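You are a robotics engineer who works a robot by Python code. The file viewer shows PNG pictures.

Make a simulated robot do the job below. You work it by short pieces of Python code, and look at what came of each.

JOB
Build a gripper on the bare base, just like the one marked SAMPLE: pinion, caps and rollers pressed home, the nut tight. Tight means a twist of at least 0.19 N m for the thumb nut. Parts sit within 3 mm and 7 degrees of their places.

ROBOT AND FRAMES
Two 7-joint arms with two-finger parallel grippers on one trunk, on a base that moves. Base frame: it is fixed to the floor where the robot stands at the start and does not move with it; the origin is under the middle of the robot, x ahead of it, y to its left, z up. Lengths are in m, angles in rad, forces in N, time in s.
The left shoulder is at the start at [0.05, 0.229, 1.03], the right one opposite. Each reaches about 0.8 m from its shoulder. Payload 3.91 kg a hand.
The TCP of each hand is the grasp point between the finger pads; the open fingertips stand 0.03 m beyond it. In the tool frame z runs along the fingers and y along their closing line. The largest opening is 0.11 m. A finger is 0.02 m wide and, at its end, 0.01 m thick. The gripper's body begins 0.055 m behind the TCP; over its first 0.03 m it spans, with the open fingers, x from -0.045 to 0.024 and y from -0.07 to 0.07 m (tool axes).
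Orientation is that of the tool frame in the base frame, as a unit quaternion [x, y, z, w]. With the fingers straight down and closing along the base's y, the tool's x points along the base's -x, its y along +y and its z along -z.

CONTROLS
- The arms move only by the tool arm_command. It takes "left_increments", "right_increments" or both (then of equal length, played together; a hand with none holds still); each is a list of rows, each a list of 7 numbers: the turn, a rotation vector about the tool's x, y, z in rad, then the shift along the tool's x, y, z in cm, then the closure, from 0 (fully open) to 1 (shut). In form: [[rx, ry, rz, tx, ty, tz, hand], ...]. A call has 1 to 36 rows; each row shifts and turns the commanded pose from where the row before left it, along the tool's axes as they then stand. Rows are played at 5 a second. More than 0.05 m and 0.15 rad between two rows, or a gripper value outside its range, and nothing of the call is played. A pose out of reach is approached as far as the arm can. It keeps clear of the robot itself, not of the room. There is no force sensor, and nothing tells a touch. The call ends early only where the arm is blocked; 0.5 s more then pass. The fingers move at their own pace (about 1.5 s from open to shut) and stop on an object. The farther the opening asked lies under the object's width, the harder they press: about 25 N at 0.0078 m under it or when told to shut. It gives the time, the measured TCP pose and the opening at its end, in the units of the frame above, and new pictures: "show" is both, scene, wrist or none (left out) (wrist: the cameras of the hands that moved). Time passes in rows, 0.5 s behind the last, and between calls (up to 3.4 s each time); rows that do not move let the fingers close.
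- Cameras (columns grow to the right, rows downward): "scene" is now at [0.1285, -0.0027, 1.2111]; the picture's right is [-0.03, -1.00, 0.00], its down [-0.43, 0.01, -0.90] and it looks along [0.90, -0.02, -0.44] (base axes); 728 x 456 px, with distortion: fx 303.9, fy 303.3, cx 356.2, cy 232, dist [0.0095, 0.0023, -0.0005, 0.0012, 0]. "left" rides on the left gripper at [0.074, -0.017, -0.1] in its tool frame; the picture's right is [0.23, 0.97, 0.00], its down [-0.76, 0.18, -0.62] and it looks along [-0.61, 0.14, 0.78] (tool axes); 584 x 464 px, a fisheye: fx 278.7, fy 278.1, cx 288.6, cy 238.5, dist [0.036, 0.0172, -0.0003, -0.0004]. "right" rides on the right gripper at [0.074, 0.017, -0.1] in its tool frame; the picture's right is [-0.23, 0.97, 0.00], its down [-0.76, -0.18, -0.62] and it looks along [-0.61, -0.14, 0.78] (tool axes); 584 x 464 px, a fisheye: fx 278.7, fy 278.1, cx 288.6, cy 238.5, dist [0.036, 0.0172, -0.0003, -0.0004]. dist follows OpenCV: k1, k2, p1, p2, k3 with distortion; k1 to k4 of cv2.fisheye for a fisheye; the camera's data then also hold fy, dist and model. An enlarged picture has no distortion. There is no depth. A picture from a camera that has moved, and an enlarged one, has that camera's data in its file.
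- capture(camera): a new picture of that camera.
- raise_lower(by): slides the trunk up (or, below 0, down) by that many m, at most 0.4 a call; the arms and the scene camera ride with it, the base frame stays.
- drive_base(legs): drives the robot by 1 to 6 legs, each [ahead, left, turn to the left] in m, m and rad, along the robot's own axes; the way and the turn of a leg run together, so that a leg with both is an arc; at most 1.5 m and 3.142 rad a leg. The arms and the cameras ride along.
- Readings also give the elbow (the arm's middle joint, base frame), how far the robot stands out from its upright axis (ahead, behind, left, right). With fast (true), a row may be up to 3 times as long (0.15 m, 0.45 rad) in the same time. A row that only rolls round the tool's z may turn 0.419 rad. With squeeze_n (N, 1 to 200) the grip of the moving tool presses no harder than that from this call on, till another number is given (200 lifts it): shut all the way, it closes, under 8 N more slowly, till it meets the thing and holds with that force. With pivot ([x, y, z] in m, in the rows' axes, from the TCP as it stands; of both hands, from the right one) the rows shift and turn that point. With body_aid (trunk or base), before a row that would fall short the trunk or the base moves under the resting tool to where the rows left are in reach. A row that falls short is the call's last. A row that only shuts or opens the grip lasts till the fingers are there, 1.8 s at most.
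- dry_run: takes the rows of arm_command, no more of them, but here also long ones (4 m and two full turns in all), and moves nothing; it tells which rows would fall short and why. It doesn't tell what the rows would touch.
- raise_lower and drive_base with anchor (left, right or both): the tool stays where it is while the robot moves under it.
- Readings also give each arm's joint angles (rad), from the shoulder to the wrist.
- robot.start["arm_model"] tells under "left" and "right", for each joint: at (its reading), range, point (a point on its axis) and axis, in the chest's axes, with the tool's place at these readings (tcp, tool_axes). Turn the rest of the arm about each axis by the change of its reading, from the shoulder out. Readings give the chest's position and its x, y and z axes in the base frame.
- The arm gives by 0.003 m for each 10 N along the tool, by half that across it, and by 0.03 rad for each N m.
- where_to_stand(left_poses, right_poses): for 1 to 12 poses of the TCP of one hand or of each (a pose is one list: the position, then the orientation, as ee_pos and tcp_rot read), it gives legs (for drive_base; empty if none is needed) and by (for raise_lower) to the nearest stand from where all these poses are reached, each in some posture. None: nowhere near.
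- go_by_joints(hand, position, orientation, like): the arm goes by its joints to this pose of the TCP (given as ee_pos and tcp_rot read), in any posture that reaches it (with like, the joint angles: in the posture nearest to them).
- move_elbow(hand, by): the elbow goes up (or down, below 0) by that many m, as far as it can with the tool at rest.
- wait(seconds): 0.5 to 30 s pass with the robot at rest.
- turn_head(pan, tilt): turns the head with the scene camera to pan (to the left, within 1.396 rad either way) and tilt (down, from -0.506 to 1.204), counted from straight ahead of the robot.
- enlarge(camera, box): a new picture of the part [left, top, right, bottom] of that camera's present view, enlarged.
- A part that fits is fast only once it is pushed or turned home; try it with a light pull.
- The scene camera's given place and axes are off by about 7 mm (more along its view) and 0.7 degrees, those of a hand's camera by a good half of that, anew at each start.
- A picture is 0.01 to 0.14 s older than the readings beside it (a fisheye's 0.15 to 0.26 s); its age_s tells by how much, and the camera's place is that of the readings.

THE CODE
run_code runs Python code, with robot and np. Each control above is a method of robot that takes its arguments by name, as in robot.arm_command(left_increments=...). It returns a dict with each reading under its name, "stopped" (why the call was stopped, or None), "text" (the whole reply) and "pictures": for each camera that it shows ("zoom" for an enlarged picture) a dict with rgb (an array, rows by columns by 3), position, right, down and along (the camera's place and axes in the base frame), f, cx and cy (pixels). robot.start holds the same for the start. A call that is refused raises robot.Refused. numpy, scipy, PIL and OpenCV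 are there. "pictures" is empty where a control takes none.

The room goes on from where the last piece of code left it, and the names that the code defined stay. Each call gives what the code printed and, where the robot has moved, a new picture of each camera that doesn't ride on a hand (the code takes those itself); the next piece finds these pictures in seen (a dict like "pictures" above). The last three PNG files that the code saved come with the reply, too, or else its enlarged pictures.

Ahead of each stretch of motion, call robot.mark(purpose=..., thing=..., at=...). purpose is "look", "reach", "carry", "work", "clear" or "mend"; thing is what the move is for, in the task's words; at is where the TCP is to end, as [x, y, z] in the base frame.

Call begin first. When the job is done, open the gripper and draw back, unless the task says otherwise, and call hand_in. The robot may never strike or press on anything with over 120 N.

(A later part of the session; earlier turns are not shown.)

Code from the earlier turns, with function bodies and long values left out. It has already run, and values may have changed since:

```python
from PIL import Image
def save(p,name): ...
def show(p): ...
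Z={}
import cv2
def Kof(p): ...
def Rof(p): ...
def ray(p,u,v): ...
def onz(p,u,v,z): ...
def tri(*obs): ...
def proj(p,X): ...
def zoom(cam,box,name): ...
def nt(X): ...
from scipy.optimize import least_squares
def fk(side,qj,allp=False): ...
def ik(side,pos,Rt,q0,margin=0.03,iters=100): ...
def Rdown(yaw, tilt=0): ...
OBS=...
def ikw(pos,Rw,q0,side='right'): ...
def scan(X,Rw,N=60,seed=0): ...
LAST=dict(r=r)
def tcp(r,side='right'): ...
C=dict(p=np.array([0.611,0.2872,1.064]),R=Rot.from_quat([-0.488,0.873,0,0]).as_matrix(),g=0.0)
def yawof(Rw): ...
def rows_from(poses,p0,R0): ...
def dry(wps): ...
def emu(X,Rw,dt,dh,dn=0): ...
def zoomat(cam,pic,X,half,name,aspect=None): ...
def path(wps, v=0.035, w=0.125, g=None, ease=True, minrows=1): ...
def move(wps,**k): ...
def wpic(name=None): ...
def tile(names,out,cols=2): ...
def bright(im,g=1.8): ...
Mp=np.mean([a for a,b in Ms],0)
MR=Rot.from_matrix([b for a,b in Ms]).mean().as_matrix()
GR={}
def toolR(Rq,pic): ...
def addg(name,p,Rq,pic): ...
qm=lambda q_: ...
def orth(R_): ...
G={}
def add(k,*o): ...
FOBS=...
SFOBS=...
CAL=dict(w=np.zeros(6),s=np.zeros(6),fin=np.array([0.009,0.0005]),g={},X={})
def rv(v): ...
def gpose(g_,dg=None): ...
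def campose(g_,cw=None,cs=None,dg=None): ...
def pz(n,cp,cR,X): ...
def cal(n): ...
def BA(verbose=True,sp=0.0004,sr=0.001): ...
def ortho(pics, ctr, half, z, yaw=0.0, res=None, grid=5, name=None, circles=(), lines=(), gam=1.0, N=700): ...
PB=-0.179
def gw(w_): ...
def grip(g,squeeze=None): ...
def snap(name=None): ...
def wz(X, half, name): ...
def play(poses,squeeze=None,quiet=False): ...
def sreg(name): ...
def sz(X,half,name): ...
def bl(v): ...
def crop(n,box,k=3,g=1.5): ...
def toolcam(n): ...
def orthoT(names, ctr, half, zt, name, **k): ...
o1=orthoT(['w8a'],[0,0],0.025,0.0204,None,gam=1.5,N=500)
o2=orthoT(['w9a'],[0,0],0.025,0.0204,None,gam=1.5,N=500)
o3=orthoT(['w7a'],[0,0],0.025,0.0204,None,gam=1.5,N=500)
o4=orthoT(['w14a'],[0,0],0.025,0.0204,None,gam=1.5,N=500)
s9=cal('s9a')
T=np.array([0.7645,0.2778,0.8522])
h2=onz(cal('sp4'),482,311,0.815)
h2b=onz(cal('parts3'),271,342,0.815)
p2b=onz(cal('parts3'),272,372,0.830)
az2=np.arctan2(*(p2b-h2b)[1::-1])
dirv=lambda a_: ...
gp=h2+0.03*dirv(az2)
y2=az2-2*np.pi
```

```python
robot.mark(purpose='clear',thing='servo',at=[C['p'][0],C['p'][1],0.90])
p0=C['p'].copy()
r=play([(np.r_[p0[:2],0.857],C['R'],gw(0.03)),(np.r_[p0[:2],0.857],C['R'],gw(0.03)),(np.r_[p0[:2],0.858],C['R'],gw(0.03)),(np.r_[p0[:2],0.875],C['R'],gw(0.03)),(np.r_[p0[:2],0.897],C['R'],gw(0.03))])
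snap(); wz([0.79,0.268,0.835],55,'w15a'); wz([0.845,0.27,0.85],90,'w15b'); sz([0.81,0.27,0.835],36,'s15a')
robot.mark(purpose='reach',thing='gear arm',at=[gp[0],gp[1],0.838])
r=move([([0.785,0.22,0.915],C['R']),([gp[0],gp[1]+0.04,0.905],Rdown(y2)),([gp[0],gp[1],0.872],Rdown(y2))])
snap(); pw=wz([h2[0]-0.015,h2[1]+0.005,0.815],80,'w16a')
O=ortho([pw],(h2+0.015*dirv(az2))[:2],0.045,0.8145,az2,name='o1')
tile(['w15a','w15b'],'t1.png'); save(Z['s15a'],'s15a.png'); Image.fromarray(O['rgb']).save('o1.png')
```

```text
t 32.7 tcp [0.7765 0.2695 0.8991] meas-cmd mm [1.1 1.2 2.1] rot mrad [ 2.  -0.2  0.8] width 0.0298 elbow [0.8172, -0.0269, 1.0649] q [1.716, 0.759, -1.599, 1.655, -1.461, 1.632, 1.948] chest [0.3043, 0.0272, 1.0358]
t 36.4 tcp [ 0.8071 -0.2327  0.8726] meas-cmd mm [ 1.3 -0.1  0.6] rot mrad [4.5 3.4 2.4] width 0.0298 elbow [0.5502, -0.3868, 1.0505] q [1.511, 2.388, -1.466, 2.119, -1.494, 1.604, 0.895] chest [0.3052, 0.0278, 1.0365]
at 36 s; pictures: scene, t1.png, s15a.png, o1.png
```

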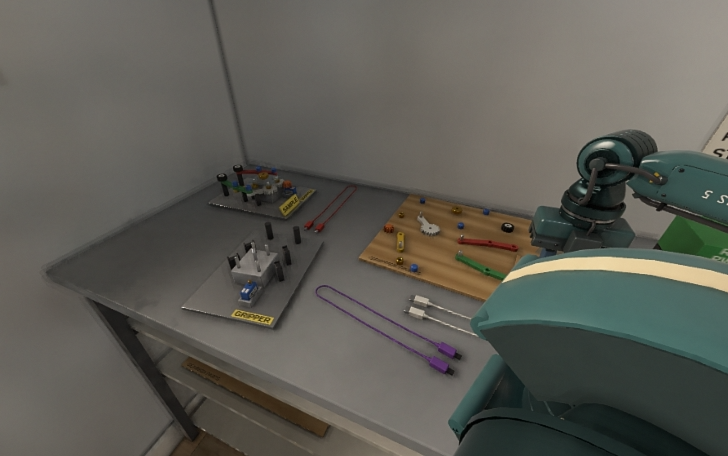

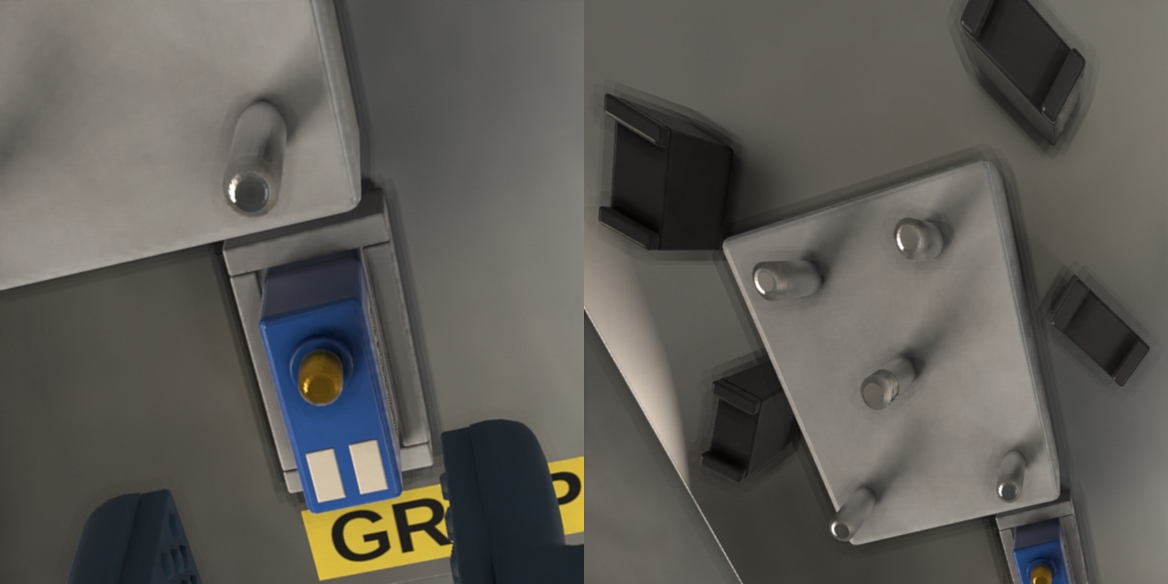

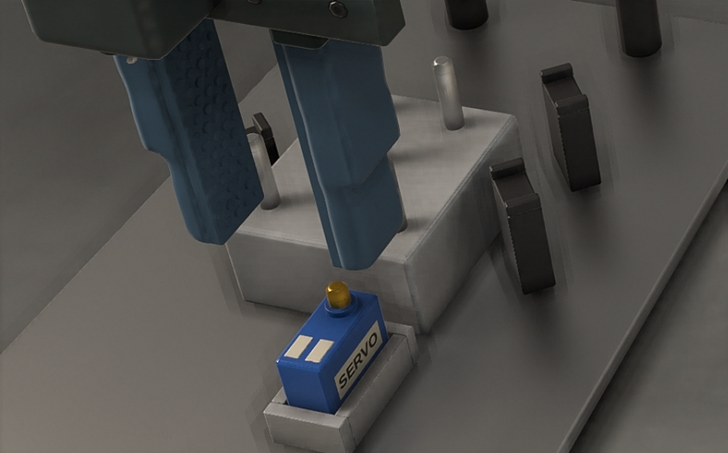

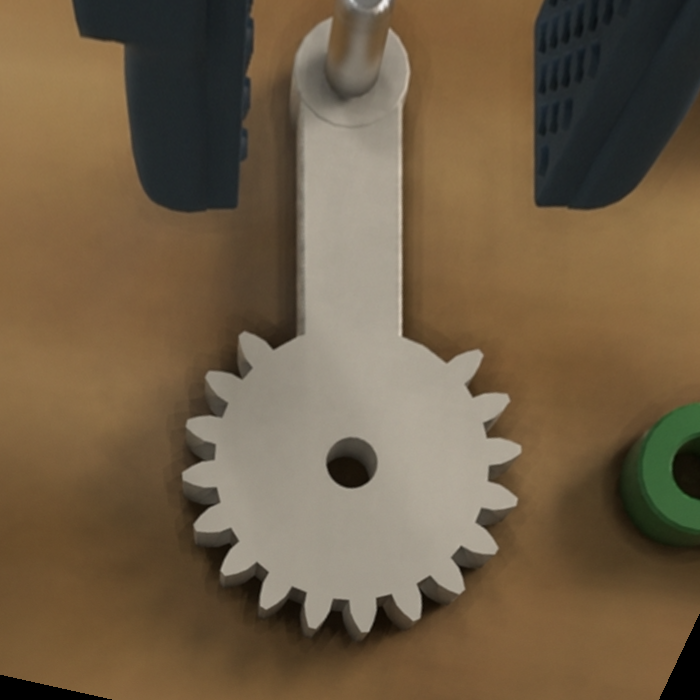

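```python
hub=O['tow'](352,462); pin=O['tow'](354,69); az2=np.arctan2(*(pin-hub)[1::-1]); y2=az2-2*np.pi
gp=hub+0.030*dirv(az2); print(gp,az2)
r=move([([gp[0],gp[1],0.858],Rdown(y2)),([gp[0],gp[1],0.8395],Rdown(y2))],v=0.012,g=gw(0.026))
snap(); pw=wz(hub+0.012*dirv(az2),85,'w17a')
add('FLt',('w15b',182,280)); add('FRt',('w15b',323,237),('s15a',441,62)); add('STt',('w15b',290,390)); add('RLt',('w15b',255,529)); add('RRt',('w15b',424,491),('w15a',248,191))
add('shaft2',('w15a',318,384),('s15a',336,287)); add('pk_fl',('w15a',223,243)); add('pk_rl',('s15a',263,411)); add('pk_rr',('s15a',342,428),('w15a',432,465))
add('lipRLf',('w15b',151,398)); add('lipRLr',('w15b',140,464)); add('lipFLf',('w15b',53,120),('w1e',291,529)); add('lipFLr',('w15b',44,228),('w1e',361,441))
add('lipRRf',('w15b',486,305),('w1d',184,256)); add('lipRRr',('w15b',547,362),('w1d',74,177)); add('lipFRr',('w15b',480,82),('w1d',208,463))
for k in ['RLb','RRb','FRb','STb','blk_rl','blk_rr','blk_fr']: OBS.pop(k,None)
BA(False,sp=0.0007,sr=0.0012)
X=CAL['X']; B0c=(X['RLt']+X['RRt'])/2
for k in ['RLt','RRt','FLt','FRt','STt','shaft2','pk_fl','pk_rr','pl_rr','colL','colR']+[k for k in OBS if k.startswith('lip')]+['g1hole','l1hole','redmid','cap1','cap3','sp1','pinion','nut']: print(k,X[k],bl(X[k]-np.r_[B0c[:2],0]).round(1))
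print({g_:(v*1e3).round(1) for g_,v in CAL['g'].items()})
```

```text
[ 0.8054 -0.2321  0.8145] 2.849209710838446
t 37.6 tcp [ 0.8066 -0.2336  0.8394] meas-cmd mm [ 1.2 -1.5 -0.1] rot mrad [-1.7  2.3 -0.7] width 0.026 elbow [0.5492, -0.3886, 1.0433] q [1.508, 2.386, -1.56, 2.133, -1.55, 1.524, 0.915] chest [0.3039, 0.0278, 1.0318]
rms 0.7538637481941897 w [  3.4399   3.3032  -3.8998  -4.5152  -2.0528 -10.4535] sd [0.3279 0.2668 0.3476 1.6999 1.6183 1.3206] 
s [-3.1622 -0.7314  1.2809 -3.3468  3.0316  4.6979] fin [9.6875 0.9905]
bad [(('STt', 'base4'), array([ 0.3, -3.4])), (('STt', 'w9b'), array([-3.4, -1.6])), (('pk_rr', 'base2'), array([1.2, 3.7])), (('pk_fl', 'base4'), array([ 3.2, -0.3])), (('fin', 'fB0'), array([ 0. , -3.1]))]
RLt [0.8213 0.3019 0.8613] [  0.   20.2 861.3]
RRt [0.814  0.2621 0.8613] [ -0.  -20.2 861.3]
FLt [0.8658 0.2876 0.8608] [ 46.4  14.1 860.8]
FRt [0.8607 0.26   0.861 ] [ 46.3 -14.  861. ]
STt [0.8426 0.2775 0.8663] [ 25.4  -0.  866.3]
shaft2 [0.7839 0.2676 0.8424] [-30.6 -20.1 842.4]
pk_fl [0.798  0.2766 0.8181] [-18.4  -8.8 818.1]
pk_rr [0.7558 0.2611 0.8193] [-57.1 -31.6 819.3]
pl_rr [0.7193 0.2135 0.8063] [-84.6 -84.9 806.3]
colL [0.9563 0.2899 0.8453] [135.   32.5 845.3]
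colR [0.9451 0.2253 0.8451] [135.6 -33.1 845.1]
lipRLf [0.8531 0.3167 0.8399] [ 28.8  40.4 839.9]
lipRLr [0.8423 0.3306 0.8387] [ 15.6  52.2 838.7]
lipFLf [0.8975 0.3021 0.8396] [ 75.   34.  839.6]
lipFLr [0.8863 0.3159 0.8397] [ 61.5  45.6 839.7]
lipRRf [0.8389 0.237  0.84  ] [ 28.9 -40.5 840. ]
lipRRr [0.8235 0.228  0.8395] [ 15.4 -52.1 839.5]
lipFRr [0.8706 0.2256 0.8381] [ 62.1 -46.1 838.1]
g1hole [ 1.0079 -0.0678  0.8152] [ 249.5 -310.3  815.2]
l1hole [0.9797 0.0013 0.8149] [ 209.4 -247.4  814.9]
redmid [ 0.9617 -0.1879  0.815 ] [ 225.5 -436.8  815. ]
cap1 [ 1.142  -0.0644  0.8187] [ 380.9 -283.2  818.7]
cap3 [ 1.0268 -0.1398  0.8184] [ 280.9 -377.8  818.4]
sp1 [ 1.065  -0.0053  0.8171] [ 294.5 -238.6  817.1]
pinion [1.0026 0.0269 0.8214] [ 227.4 -218.1  821.4]
nut [ 1.0932 -0.1435  0.8205] [ 346.9 -369.7  820.5]
{'S0': array([-0.2,  0.2, -0. ,  0. ,  0.4,  0. ]), 'S2': array([-0.3, -0. , -0. ,  0.1, -0.2, -0. ]), 'S3': array([ 0.3, -0.1, -0.1, -0.1,  0. ,  0.6]), 'r2': array([ 0.2,  1. ,  0.1,  0.5, -0.2,  1. ]), 'w1': array([-0.6, -0.9,  0.1, -0.5,  0.4, -0.3]), 'w2': array([-0.3,  0.8,  0.2,  0. ,  0.3,  0.7]), 'w3': array([ 0.2, -0.5, -0.6, -1.1, -0.3, -0.6]), 'S4': array([ 0.2, -0.1, -0. , -0.2, -0.2,  0.2]), 'S_w9': array([ 0.1, -0.1,  0.1,  0. , -0.2, -0.3]), 'w9': array([ 0.1, -0.3,  2.7, -0. , -0.2, -0.4]), 'S_w10': array([ 0.2, -0.1, -0. , -0.2, -0.1,  0.3]), 'S_w11': array([ 0.2, -0.1, -0. , -0.2, -0.1,  0.3]), 'S_w12': array([ 0.2, -0.1, -0. , -0.2, -0.1,  0.3]), 'S_w13': array([ 0.2, -0.1, -0. , -0.2, -0.1,  0.3]), 'S_w14': array([ 0.2, -0.1, -0. , -0.2, -0.1,  0.3]), 'S1': array([-0.1,  0. , -0.1, -0.1,  0.6, -0.1]), 'S_w15': array([ 0.1,  0. ,  0. ,  0.1,  0. , -0.3]), 'w15': array([ 0.3,  0.1, -1.5,  0.7, -0.4,  0.4])}
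at 38 s; pictures: scene, w17a.png
```

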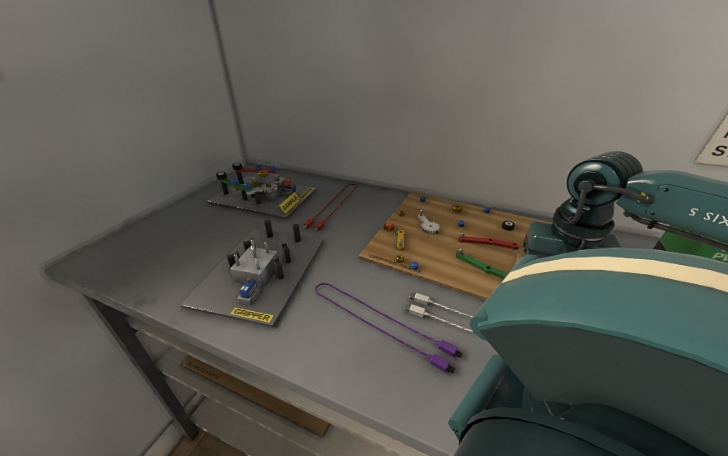

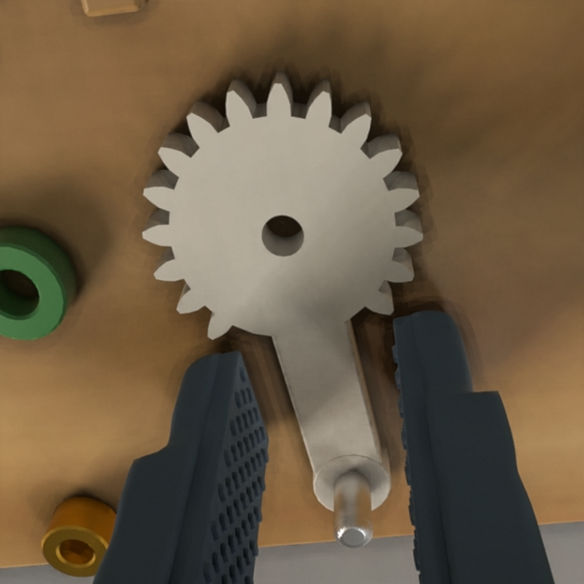

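```python
UNSET={'w1','w2','w3','w9','w15'}
def still(n=2): return [(C['p'],C['R'],C['g'])]*n
def move(wps,settle=2,**k):
    sq=k.pop('squeeze',None); ps=path(wps,**k); return play(ps+[ps[-1]]*settle,squeeze=sq)
def grip(g,squeeze=None,settle=1): return play([(C['p'],C['R'],g)]*(1+settle),squeeze=squeeze)
r=grip(1.0)
snap(); pw=wz(hub+0.012*dirv(az2),85,'w18a')
Z['pick_g2']=dict(p=tcp(r)[0])
TH=np.radians(49.0)
RR=CAL['X']['RRt'].copy(); yR=PB-TH
tg=RR+0.030*dirv(yR)
if 0.010<r['right_gripper_width']<0.015:
    robot.mark(purpose='carry',thing='gear arm',at=[tg[0],tg[1],0.869])
    zc=0.8395-0.807+0.8613+0.004
    r=move([([gp[0],gp[1],0.875],Rdown(y2)),([gp[0]+0.01,gp[1]+0.06,0.915],Rdown(y2+0.3)),([0.835,0.0,0.92],Rdown(-2.1)),([tg[0],tg[1]-0.03,0.915],Rdown(yR-0.1)),([tg[0],tg[1],0.908],Rdown(yR)),([tg[0],tg[1],zc],Rdown(yR))],w=0.145)
    snap(); a=wz(RR+[0.008,-0.01,0.005],85,'w19a'); b=wz([0.825,0.29,0.86],80,'w19b'); s=sz(RR,26,'s19a')
```

```text
t 38.6 tcp [ 0.8065 -0.2335  0.8392] meas-cmd mm [ 1.1 -1.4 -0.3] rot mrad [-1.7  2.3 -0.7] width 0.0119 elbow [0.5492, -0.3886, 1.0433] q [1.508, 2.386, -1.56, 2.133, -1.552, 1.522, 0.915] chest [0.3039, 0.0278, 1.0318]
t 43.1 tcp [0.8282 0.2368 0.8981] meas-cmd mm [-1.2  0.5  0.3] rot mrad [ 3.5 -2.  -3.1] width 0.0119 elbow [0.8225, -0.0574, 1.0196] q [1.494, 0.855, -1.272, 1.613, -1.616, 1.81, -0.489] chest [0.3042, 0.0281, 1.0289]
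at 43 s; pictures: scene, w19a.png, w19b.png, s19a.png
```

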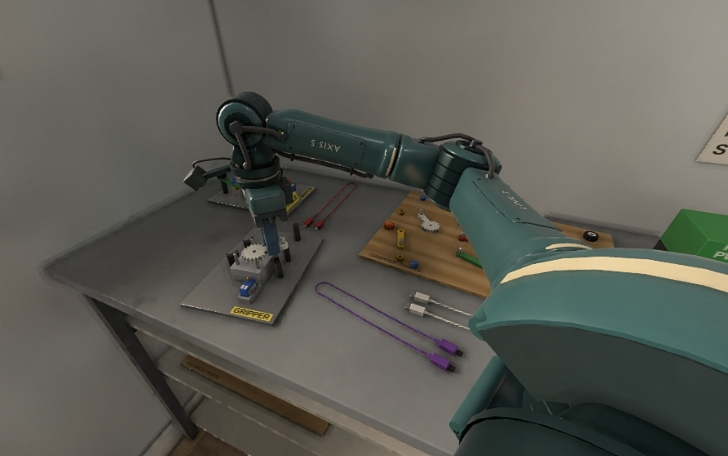

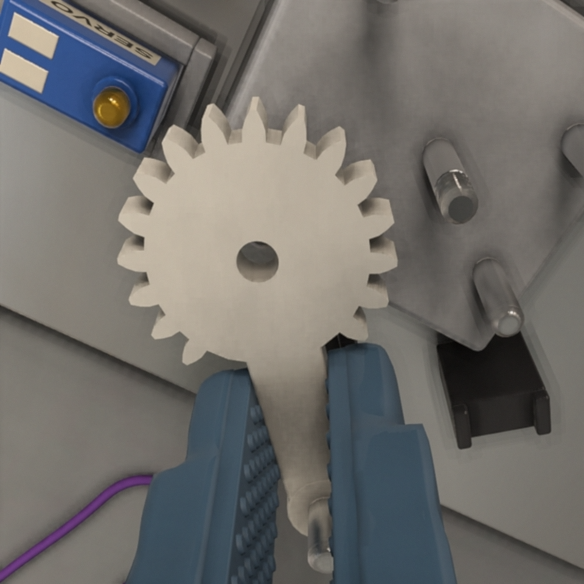

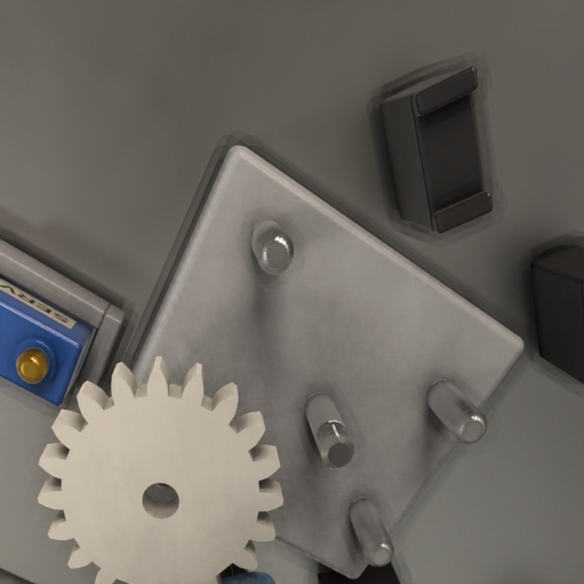

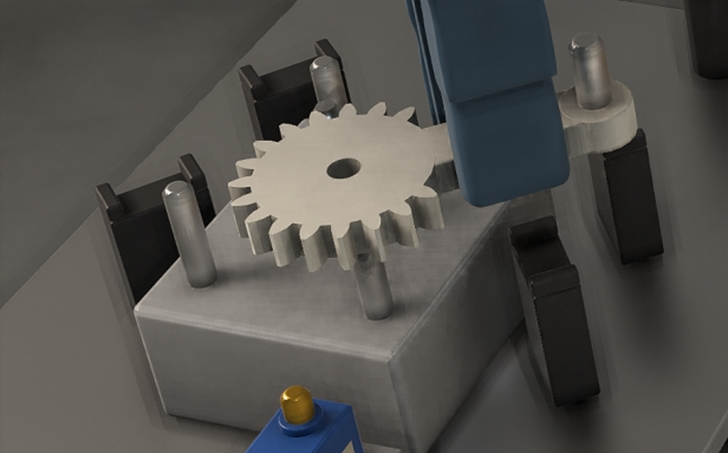

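```python
add('RLt',('w19b',277,251),('s19a',176,188)); add('FLt',('w19b',474,429),('s19a',324,63)); add('STt',('w19b',340,454),('w19a',461,208)); add('FRt',('w19b',381,553),('w19a',510,324)); add('shaft2',('w19b',31,367),('w19a',108,109),('s19a',294,393))
add('h19',('w19a',257,262),('w19b',160,501),('s19a',344,168)); add('p19',('w19a',322,563),('s19a',585,40))
add('lipRLf',('w19b',462,212)); add('lipRLr',('w19b',446,91))
import inspect
def BA(verbose=False,sp=0.0005,sr=0.0012):
    ks=[k for k in OBS if len({G[o[0]] for o in OBS[k]})>=2]
    gs=sorted({G[o[0]] for k in ks for o in OBS[k]})
    X0=[CAL['X'][k] if k in CAL['X'] else tri(*[(cal(n),a,b) for n,a,b in OBS[k]])[0] for k in ks]
    x0=np.r_[CAL['w'],CAL['s'],CAL['fin'],np.concatenate([CAL['g'].get(g_,np.zeros(6)) for g_ in gs]),np.concatenate(X0)]
    ob=[(i,gs.index(G[n]),Z[n]['f'],Z[n]['cx'],Z[n]['cy'],a,b) for i,k in enumerate(ks) for n,a,b in OBS[k]]
    labs=[(k,n) for k in ks for n,a,b in OBS[k]]+[('fin',f[0]) for f in FOBS]+[('sfin',f[0]) for f in SFOBS]
    ob=np.array(ob); pi_=ob[:,0].astype(int); gi=ob[:,1].astype(int)
    sig=np.array([[0.002]*3+[0.004]*3 if g_ in UNSET else [sp]*3+[sr]*3 for g_ in gs])
    def res(x):
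        cw,cs,fin=x[:6],x[6:12],x[12:14]; D=x[14:14+6*len(gs)].reshape(-1,6); Xs=x[14+6*len(gs):].reshape(-1,3)
        cam=[campose(g_,cw,cs,D[i]) for i,g_ in enumerate(gs)]; cp=np.array([c[0] for c in cam]); cR=np.array([c[1] for c in cam])
        c=np.einsum('nij,ni->nj',cR[gi],Xs[pi_]-cp[gi]); out=[((c[:,:2]/c[:,2:]*ob[:,2:3]+ob[:,3:5]-ob[:,5:7])/1.2).ravel()]
        Rc=MR@rv(cw[3:])
        for n,sx,sy,w_,a,b in FOBS: out.append((pz(n,Mp+cw[:3],Rc,np.array([sx*fin[0],sy*(w_/2+fin[1]),0.03]))-[a,b])/1.5)
        for n,g_,sx,sy,w_,a,b in SFOBS:
            p,Rg=gpose(g_,D[gs.index(g_)]); out.append((pz(n,*cam[gs.index(G[n])],p+Rg@np.array([sx*fin[0],sy*(w_/2+fin[1]),0.03]))-[a,b])/2)
        return np.concatenate(out+[cw[:3]/0.004,cw[3:]/0.007,cs[:3]/0.007,cs[3:]/0.012,(fin-[0.009,0.0005])/0.002,(D/sig).ravel()])
    s=least_squares(res,x0,x_scale=1e-3,loss='soft_l1',f_scale=1.5,max_nfev=30); x=s.x
    CAL['w'],CAL['s'],CAL['fin']=x[:6],x[6:12],x[12:14]
    for i,g_ in enumerate(gs): CAL['g'][g_]=x[14+6*i:20+6*i]
    for k,X in zip(ks,x[14+6*len(gs):].reshape(-1,3)): CAL['X'][k]=X
    e=res(x)[:2*len(labs)].reshape(-1,2)*1.2
    print('rms %.2f'%np.sqrt((e**2).mean()),'w',(CAL['w']*1e3).round(1),'s',(CAL['s']*1e3).round(1),'fin',(CAL['fin']*1e3).round(1))
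    print('bad',[(l,ee.round(1)) for l,ee in zip(labs,e) if np.linalg.norm(ee)>3])
BA(); X=CAL['X']; B0c=(X['RLt']+X['RRt'])/2
for k in ['RLt','RRt','FLt','FRt','STt','shaft2','h19','p19','pl_rr','lipRLf','lipRLr','lipRRf','lipRRr','g1hole']: print(k,X[k],bl(X[k]-np.r_[B0c[:2],0]).round(1))
print({g_:(CAL['g'][g_]*1e3).round(1) for g_ in ['w1','w9','w15','w19','S_w19']})
tp,tR=gpose('w19'); print('hole in tool',tR.T@(X['h19']-tp),'pin',tR.T@(X['p19']-tp))
print('offset',bl(X['h19']-X['RRt']),'arm angle',np.degrees(np.arctan2(*(X['p19']-X['h19'])[1::-1])-PB))
```

```text
rms 0.73 w [ 3.5  3.  -3.6 -5.8 -0.3 -9.5] s [-4.  -0.8  1.3 -4.1  3.7  4.2] fin [9.7 0.9]
bad [(('STt', 'base4'), array([ 0.4, -3.7])), (('STt', 'w9b'), array([-3.2, -1.4])), (('pk_rr', 'base2'), array([1.1, 3.8])), (('pk_fl', 'base4'), array([ 3. , -0.5])), (('fin', 'fB0'), array([ 0. , -3.6]))]
RLt [0.8205 0.3021 0.8613] [  0.   20.3 861.3]
RRt [0.8132 0.2622 0.8615] [ -0.  -20.3 861.5]
FLt [0.8649 0.2877 0.8609] [ 46.3  14.  860.9]
FRt [0.8598 0.2601 0.8611] [ 46.2 -14.  861.1]
STt [0.8418 0.2775 0.8666] [ 25.4  -0.1 866.6]
shaft2 [0.783  0.2679 0.8425] [-30.7 -20.1 842.5]
h19 [0.8129 0.2622 0.8746] [ -0.3 -20.3 874.6]
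p19 [0.8378 0.2191 0.8896] [ 31.9 -58.3 889.6]
pl_rr [0.7185 0.2137 0.8067] [-84.5 -84.8 806.7]
lipRLf [0.8522 0.3166 0.8403] [ 28.7  40.2 840.3]
lipRLr [0.8414 0.3304 0.8392] [ 15.6  51.9 839.2]
lipRRf [0.838  0.2372 0.8403] [ 28.8 -40.5 840.3]
lipRRr [0.8226 0.2282 0.8397] [ 15.3 -52.1 839.7]
g1hole [ 1.008  -0.0675  0.8148] [ 250.3 -310.   814.8]
{'w1': array([-1.4, -0.7,  0.2, -2.9,  2.9, -1.8]), 'w9': array([-0.7, -0.3,  3.1,  0.6, -0.8, -1.2]), 'w15': array([-0.5,  0. , -1.5,  5.1, -1.7,  0.2]), 'w19': array([ 0.2, -0.6, -0.1,  0. , -0.2,  0.1]), 'S_w19': array([-0. , -0.1, -0.1, -0.2,  0.3,  0. ])}
hole in tool [ 0.0302 -0.0002  0.0235] pin [-0.0196 -0.0007  0.0084]
offset [-0.247  -0.0448 13.0901] arm angle -49.77606894742123
at 43 s; pictures: none, as the robot has not moved
```

```python
def down(z,v=0.004,settle=1,**k): return move([(np.r_[C['p'][:2],z],C['R'])],v=v,ease=False,settle=settle,**k)
def lag(r): return r['right_ee_pos'][2]-C['p'][2]
r=down(0.8885)
if lag(r)<0.0018:
    r=down(0.8700,v=0.005,settle=2)
snap(); a=wz(RR+[0.008,-0.01,-0.015],85,'w20a'); s=sz(RR+[0.005,-0.01,-0.015],26,'s20a')
```

```text
t 44.1 tcp [0.8288 0.2354 0.8883] meas-cmd mm [-0.6 -0.9 -0.2] rot mrad [ 5.2 -3.  -4.1] width 0.0119 elbow [0.8208, -0.0598, 1.0108] q [1.475, 0.857, -1.279, 1.616, -1.628, 1.789, -0.489] chest [0.3043, 0.0281, 1.0289]
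t 45.4 tcp [0.8285 0.2359 0.8727] meas-cmd mm [-0.9 -0.4  2.7] rot mrad [ 4.5 -0.2 -4.1] width 0.0119 elbow [0.8221, -0.0613, 1.0071] q [1.445, 0.862, -1.288, 1.62, -1.644, 1.758, -0.494] chest [0.3039, 0.0279, 1.029]
at 45 s; pictures: scene, w20a.png, s20a.png
```

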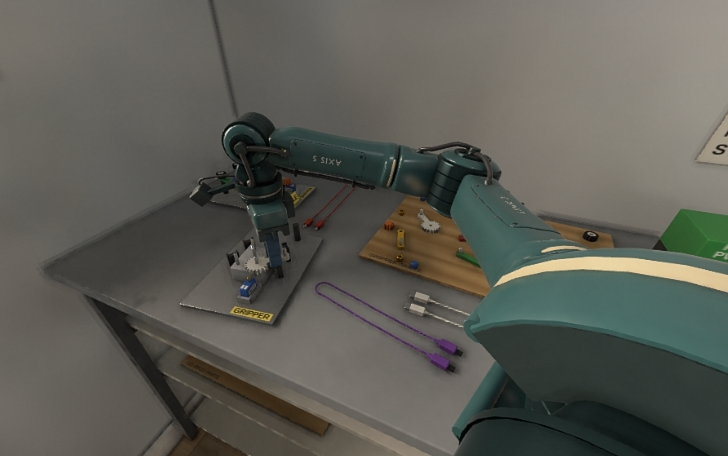

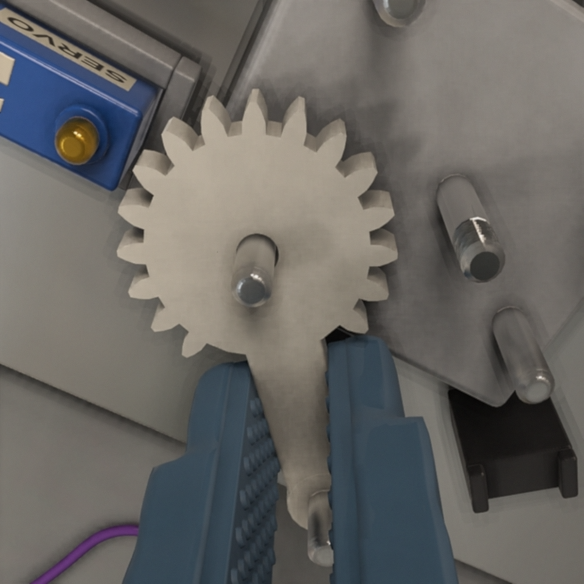

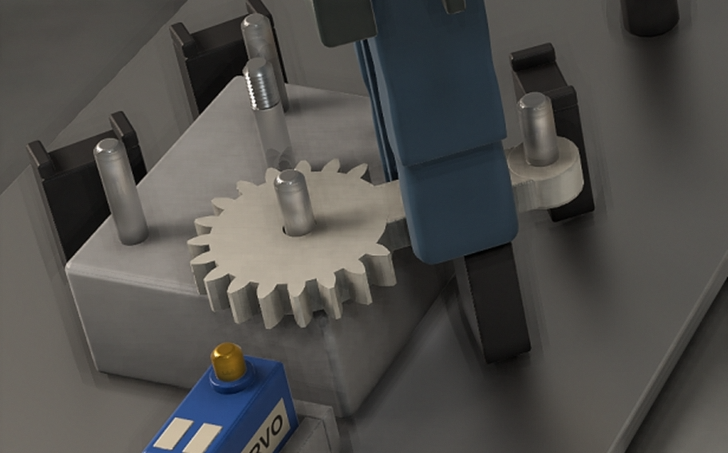

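```python
def pnp(obs,sp=0.001,sr=0.002,q=False):
    # obs: list of (picture name, key or XYZ, u, v), all of one group
    g_=G[obs[0][0]]; d0=CAL['g']['S3'] if GR[g_][0]=='s' else np.zeros(6)
    Xs=[CAL['X'][k] if isinstance(k,str) else np.array(k) for n,k,u,v in obs]
    def res(d):
        cam=campose(g_,dg=d); return np.r_[np.concatenate([(pz(n,*cam,X_)-[u,v])/1.2 for (n,k,u,v),X_ in zip(obs,Xs)]),(d-d0)[:3]/sp,(d-d0)[3:]/sr]
    s_=least_squares(res,d0,x_scale=1e-3); CAL['g'][g_]=s_.x
    if not q: print('pnp',g_,(s_.x*1e3).round(1),'res',(s_.fun[:-6]*1.2).round(1))
def rel(X_): return bl(np.array(X_)-np.r_[B0c[:2],0]).round(1)
pnp([('w20a','RRt',251,291),('w20a','STt',485,266),('w20a','FRt',540,389),('w20a','shaft2',73,148)])
pnp([('s20a','RRt',289,175),('s20a','RLt',107,145),('s20a','STt',255,65),('s20a','FLt',254,19),('s20a','shaft2',225,349)])
Pn,e=tri((cal('w20a'),322,557),(cal('s20a'),532,100)); print(rel(Pn),e,np.degrees(np.arctan2(*(Pn-X['RRt'])[1::-1])-PB))
print(gpose(LAST['g'])[0])
O=ortho([cal('w20a')],X['RRt'][:2]+0.01*dirv(yR)[:2],0.04,0.8485,PB-np.radians(49.5),name='o1',circles=[(X['RRt'],0.0218,'red')],gam=1.3)
```

```text
pnp w20 [ 0.1  0.7 -0.7  0.4 -0.6 -2.3] res [ 0.2  0.5  0.7 -0.3 -1.7  1.1  0.7 -1.5]
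pnp S_w20 [ 0.  -0.  -0.2 -0.1  0.8 -0.4] res [-1.3  0.2 -0.5 -0.7  2.4 -0.1 -0.1  0.5 -0.4  0.2]
[ 32.  -58.1 863.4] [0.05, 0.05] -49.791610713697466
[0.8286 0.2366 0.872 ]
at 45 s; pictures: o1.png
```

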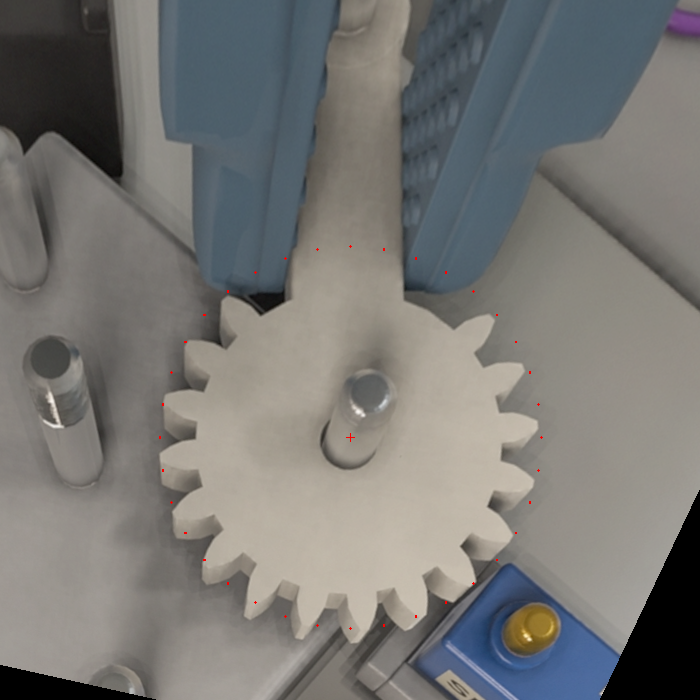

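```python
def release(w_,z_rel,z_up,v=0.015):
    p0=C['p'].copy(); g_=gw(w_)
    play([(np.r_[p0[:2],z_rel],C['R'],C['g']),(np.r_[p0[:2],z_rel],C['R'],g_),(np.r_[p0[:2],z_rel],C['R'],g_)],quiet=True)
    return move([(np.r_[p0[:2],z_up],C['R'])],v=v)
robot.mark(purpose='clear',thing='gear arm',at=[C['p'][0],C['p'][1],0.905])
r=release(0.024,0.8728,0.905)
snap(); a=wz(RR+[0.008,-0.012,-0.015],75,'w21a'); s=sz(RR+[0.005,-0.01,-0.015],26,'s21a')
```

```text
t 47.6 tcp [0.829  0.2369 0.9048] meas-cmd mm [-0.4  0.6 -0.2] rot mrad [ 3.5 -2.  -1.4] width 0.0241 elbow [0.8175, -0.0534, 1.0193] q [1.501, 0.848, -1.262, 1.602, -1.611, 1.826, -0.49] chest [0.3044, 0.0281, 1.0289]
at 48 s; pictures: scene, w21a.png, s21a.png
```

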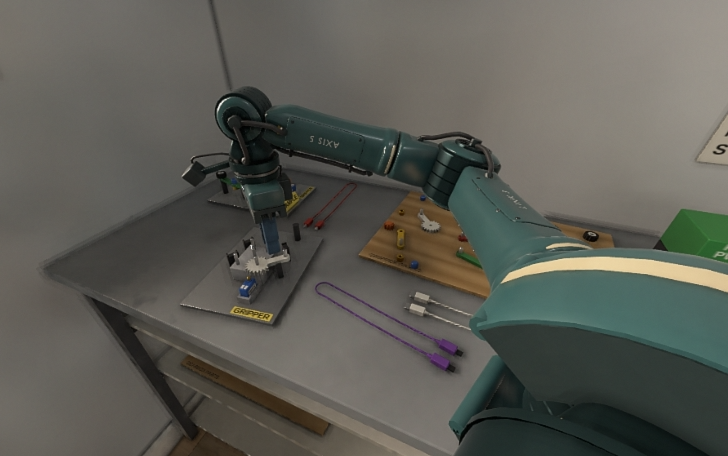

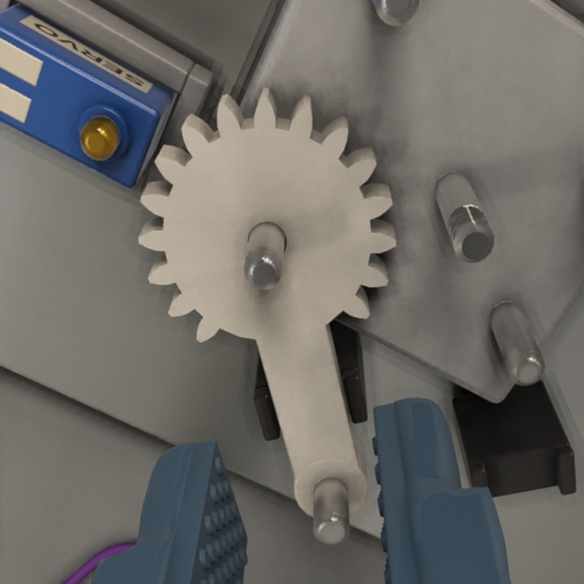

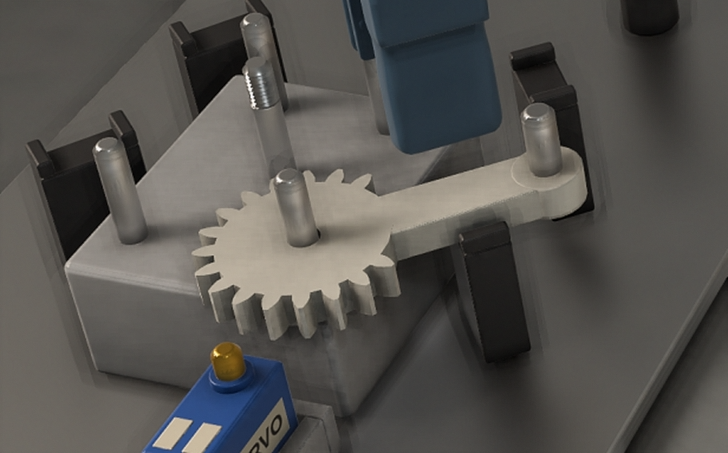

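```python
pnp([('w21a','RRt',262,273),('w21a','STt',475,246),('w21a','FRt',528,371),('w21a','shaft2',97,144)])
pnp([('s21a','RRt',289,175),('s21a','RLt',107,145),('s21a','STt',255,65),('s21a','FLt',254,19),('s21a','shaft2',225,349)])
Pn,e=tri((cal('w21a'),333,531),(cal('s21a'),536,110)); print(rel(Pn),e,np.degrees(np.arctan2(*(Pn-X['RRt'])[1::-1])-PB)); X['pinRR']=Pn
def teeth(pic,ctr,z,n,r0,r1,sign=1,skip=None):
    # phase (rad, world azimuth of a tooth) from the brightness round a ring on plane z
    an=np.linspace(0,2*np.pi,1440,endpoint=False); val=np.zeros(len(an))
    for r_ in np.linspace(r0,r1,5):
        uv=proj(pic,np.stack([ctr[0]+r_*np.cos(an),ctr[1]+r_*np.sin(an),np.full(len(an),z)],1)).astype(np.float32)
        val+=cv2.remap(pic['rgb'].astype(np.float32).mean(2),uv[None,:,0],uv[None,:,1],cv2.INTER_LINEAR)[0]
    return an,val
O=ortho([cal('w21a')],X['RRt'][:2]+0.015*dirv(yR)[:2],0.045,0.8450,PB-np.radians(49.5),name='o2',circles=[(X['RRt'],0.0218,'red')])
h1=X['g1hole']; az1=0.343; gp=h1+0.03*dirv(az1)
print(dry([([0.9,0.15,0.915],Rdown(-0.6)),([gp[0],gp[1],0.90],Rdown(az1)),([gp[0],gp[1],0.838],Rdown(az1)),([gp[0],gp[1],0.91],Rdown(az1)),([0.845,0.32,0.915],Rdown(0.685)),([0.845,0.32,0.868],Rdown(0.685))]))
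robot.mark(purpose='reach',thing='gear arm',at=[gp[0],gp[1],0.84])
r=move([([0.87,0.19,0.915],Rdown(-0.85)),([gp[0]-0.015,gp[1]+0.025,0.90],Rdown(az1-0.05)),([gp[0],gp[1],0.872],Rdown(az1))],g=gw(0.028),w=0.145)
snap(); pw=wz(h1+0.015*dirv(az1),80,'w22a')
O=ortho([pw],(h1+0.02*dirv(az1))[:2],0.045,0.8148,az1,name='o1')
```

```text
pnp w21 [-0.5  0.4  0.1  0.7 -0.3 -1.5] res [-0.2  0.8 -0.1  0.3 -0.4  0.4  0.5 -1.6]
pnp S_w21 [-0.1 -0.1 -0.1  0.1  0.6 -0.4] res [-1.3  0.2 -0.6 -0.7  2.5 -0.2 -0.1  0.3 -0.4  0.4]
[ 33.2 -57.9 859.9] [0.15, 0.15] -48.51801434772861
every row is in reach
t 50.5 tcp [ 1.0353 -0.0566  0.8731] meas-cmd mm [-0.9  0.8  1.1] rot mrad [-2.  -0.3 -1.2] width 0.0278 elbow [0.7874, -0.2253, 1.0217] q [1.377, 1.41, -1.218, 1.21, -1.66, 1.712, -2.822] chest [0.3043, 0.0281, 1.0289]
at 51 s; pictures: scene, o2.png, w22a.png, o1.png
```

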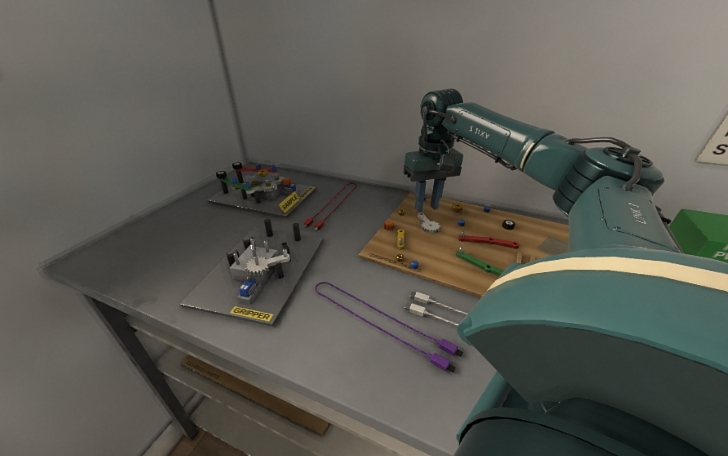

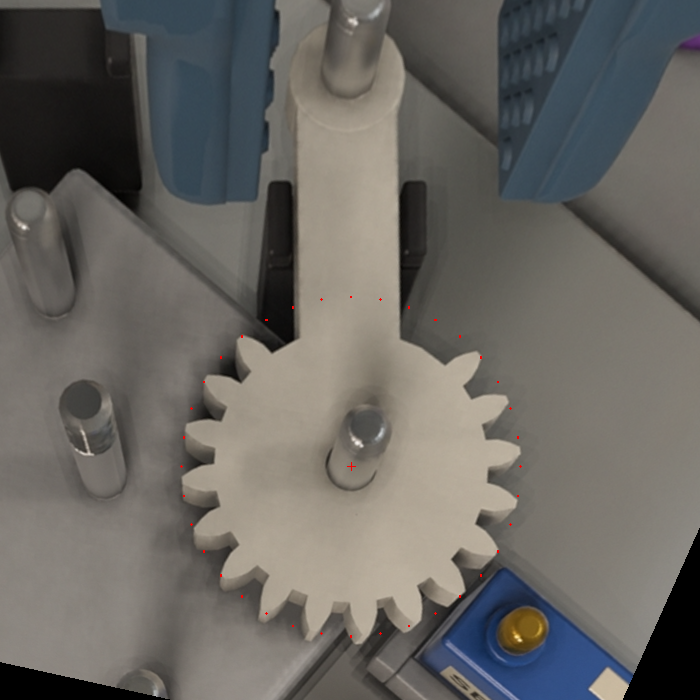

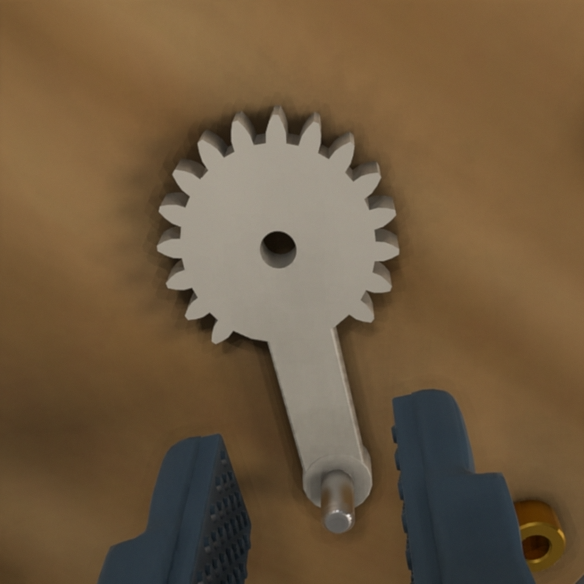

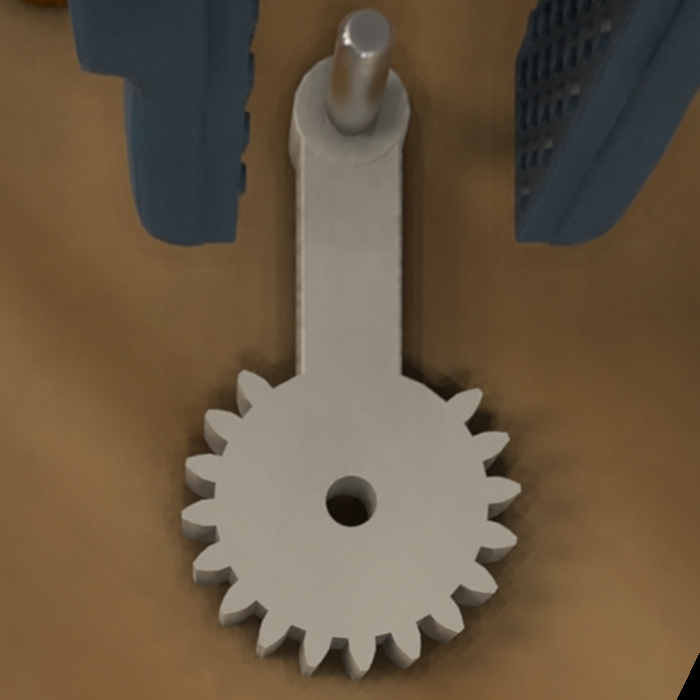

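```python
hub=O['tow'](351,501); pin=O['tow'](352,106); az1=np.arctan2(*(pin-hub)[1::-1]); gp=hub+0.030*dirv(az1); print(gp,az1)
r=move([([gp[0],gp[1],0.858],Rdown(az1)),([gp[0],gp[1],0.8405],Rdown(az1))],v=0.012,settle=1)
ok=lag(r)<0.003
if ok:
    r=grip(1.0); ok=0.010<r['right_gripper_width']<0.015
snap(); pw=wz(hub+0.012*dirv(az1),85,'w23a')
if ok:
    RL=X['RLt'].copy(); yL=PB+np.radians(49.2); tg=RL+0.030*dirv(yL); zc=0.8613+0.004+0.008+0.0248
    robot.mark(purpose='carry',thing='gear arm',at=[tg[0],tg[1],0.871])
    r=move([([gp[0],gp[1],0.875],Rdown(az1)),([gp[0]-0.02,gp[1]+0.05,0.915],Rdown(az1+0.05)),([tg[0]+0.015,tg[1]-0.03,0.918],Rdown(yL)),([tg[0],tg[1],0.910],Rdown(yL)),([tg[0],tg[1],zc],Rdown(yL))],w=0.145)
    snap(); a=wz(RL+[0.008,0.0,0.005],95,'w24a'); b=wz([0.82,0.265,0.86],75,'w24b'); s=sz(RL+[0.01,-0.005,0],26,'s24a')
```

```text
[ 1.0368 -0.0574  0.8148] 0.34046835983899115
t 51.8 tcp [ 1.036  -0.0581  0.84  ] meas-cmd mm [-0.8 -0.7 -0.5] rot mrad [-3.9 -0.7  1. ] width 0.0278 elbow [0.7859, -0.2247, 1.0161] q [1.309, 1.412, -1.244, 1.21, -1.635, 1.62, -2.822] chest [0.3043, 0.0281, 1.0289]
t 52.8 tcp [ 1.036  -0.0582  0.8398] meas-cmd mm [-0.8 -0.8 -0.7] rot mrad [-3.9 -0.7  1. ] width 0.0121 elbow [0.7859, -0.2247, 1.0161] q [1.309, 1.412, -1.244, 1.208, -1.635, 1.62, -2.822] chest [0.3043, 0.0281, 1.0289]
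t 56.3 tcp [0.8453 0.321  0.8968] meas-cmd mm [ 1.5  0.1 -1.3] rot mrad [ 5.   3.9 -5.2] width 0.0121 elbow [0.8031, 0.0306, 1.0199] q [1.517, 0.569, -1.279, 1.21, -1.705, 1.792, -2.323] chest [0.3051, 0.0287, 1.0312]
at 56 s; pictures: scene, w24a.png, w24b.png, s24a.png
```

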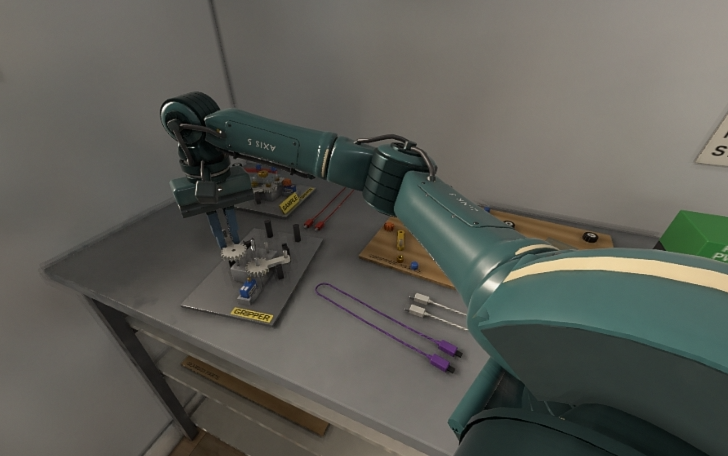

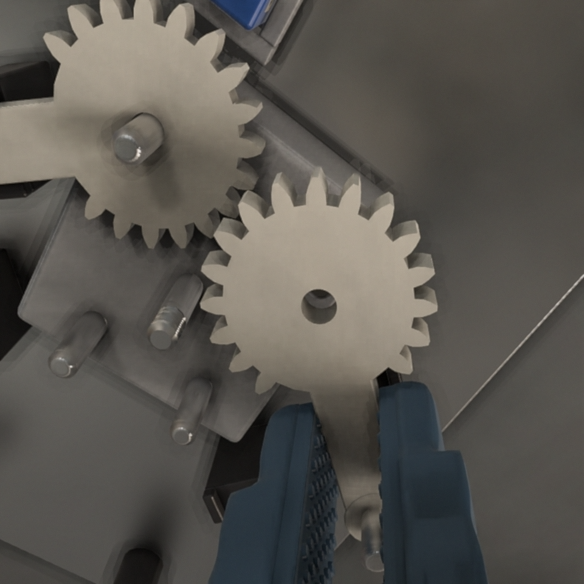

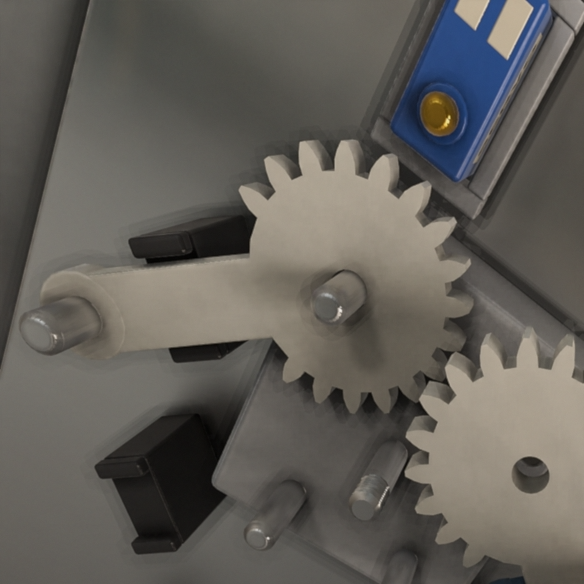

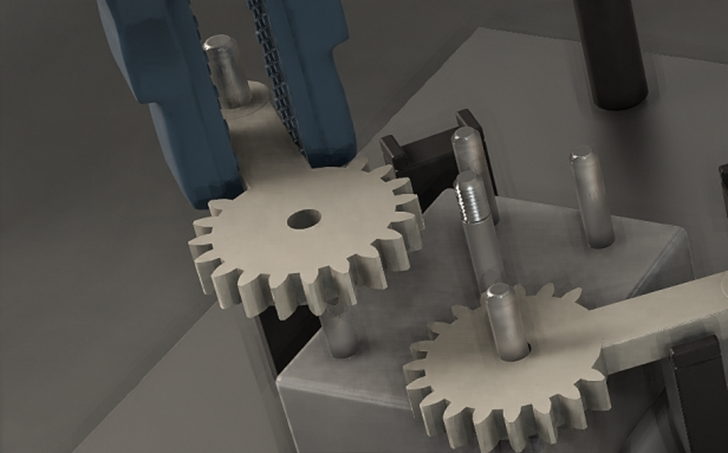

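```python
pnp([('w24a','RRt',124,149),('w24a','STt',161,339),('w24a','FRt',60,367),('w24a','FLt',181,437),('w24b','shaft2',434,114),('w24b','RRt',326,308),('w24b','STt',363,508),('w24b','FRt',256,540)])
pnp([('s24a','RRt',497,289),('s24a','STt',466,177),('s24a','FLt',464,133),('s24a','FRt',582,153)])
a=cal('w24a'); s=cal('s24a')
Hh,e=tri((a,319,306),(s,304,219)); Pn,e2=tri((a,375,564),(s,217,43)); print('hole',bl(Hh-X['RLt']),e,'pin',rel(Pn),e2,np.degrees(np.arctan2(*(Pn-Hh)[1::-1])-PB))
tp,tR=gpose(LAST['g']); print('tool',tR.T@(Hh-tp),np.degrees(yawof(tR)-PB))
for z in [0.872,0.873,0.874]: print(z,bl(onz(a,319,306,z)-X['RLt']))
Pn2,e=tri((cal('w24b'),37,333),(cal('w21a'),333,531),(cal('s21a'),536,110)); print(rel(Pn2),e,np.degrees(np.arctan2(*(Pn2-X['RRt'])[1::-1])-PB))
oa=ortho([cal('w24b')],B0c[:2],0.045,0.8450,PB,N=900); ob=ortho([a],B0c[:2],0.045,Hh[2],PB,N=900)
im=oa['raw'].copy(); im[:,:450]=ob['raw'][:,:450]; m=slice(400,500); im[:,m]=(0.5*oa['raw'][:,m]+0.5*ob['raw'][:,m]).astype(np.uint8); Image.fromarray(im).save('o1.png')
```

```text
pnp w24 [-0.9  0.4  0.1  0.8  0.2 -2. ] res [ 1.1 -0.5 -1.5 -0.1  0.   0.7 -0.  -1.   1.7  0.1 -0.6 -0.3 -1.2  1.2  0.5 -0.4]
pnp S_w24 [ 0.1 -0.3 -0.3 -1.1 -0.   0.6] res [ 0.   0.2  1.   1.5 -0.5 -0.1 -0.5 -1.6]
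hole [0.0225 0.3495 9.8148] [0.1, 0.1] pin [ 34.9  59.6 884.4] [0.31, 0.31] 48.2380560243794
tool [ 0.0306 -0.0002  0.0257] 48.778828647651544
0.872 [-0.3433  0.2674 10.6553]
0.873 [-0.6873  0.0903 11.6553]
0.874 [-1.0314 -0.0867 12.6553]
[ 33.  -58.  859.9] [0.4, 0.37, 0.1] -48.83211790052943
at 56 s; pictures: o1.png
```

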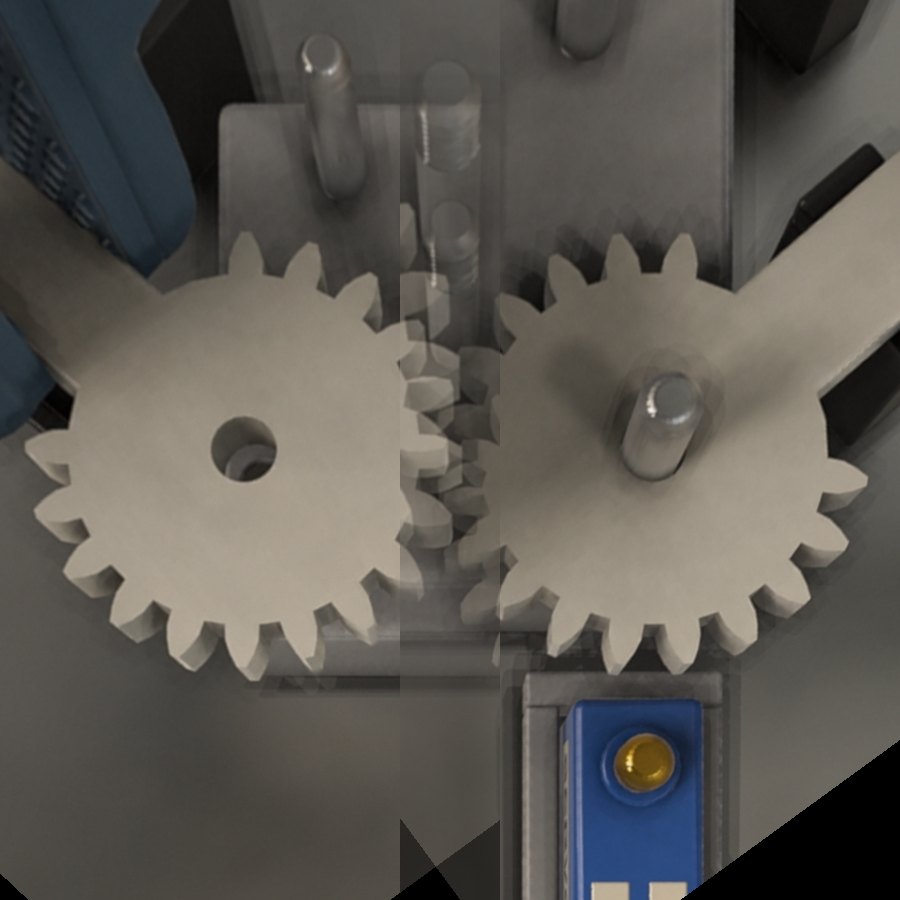

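```python
r=down(0.891)
if lag(r)<0.0018:
    r=down(0.8755,v=0.005)
    if lag(r)<0.0018: r=down(0.8715,v=0.003,settle=2)
snap(); a=wz(RL+[0.0,-0.012,-0.015],85,'w25a'); s=sz(RL+[0.01,-0.01,-0.01],26,'s25a')
```

```text
t 57.0 tcp [0.8444 0.3204 0.8909] meas-cmd mm [ 0.6 -0.5 -0.1] rot mrad [ 5.   3.9 -5.2] width 0.0121 elbow [0.8021, 0.0274, 1.0196] q [1.504, 0.572, -1.283, 1.215, -1.709, 1.782, -2.323] chest [0.3053, 0.0287, 1.0312]
t 58.3 tcp [0.8454 0.321  0.8751] meas-cmd mm [ 1.6  0.1 -0.4] rot mrad [-3.2  3.1 -7.1] width 0.0121 elbow [0.8019, 0.0297, 1.0129] q [1.482, 0.571, -1.293, 1.213, -1.721, 1.761, -2.325] chest [0.3051, 0.0287, 1.0312]
t 59.6 tcp [0.8435 0.3208 0.8723] meas-cmd mm [-0.3 -0.1  0.8] rot mrad [-3.2  3.1 -7.1] width 0.0121 elbow [0.8012, 0.0278, 1.0109] q [1.477, 0.571, -1.295, 1.215, -1.723, 1.756, -2.325] chest [0.305, 0.0286, 1.0312]
at 60 s; pictures: scene, w25a.png, s25a.png
```

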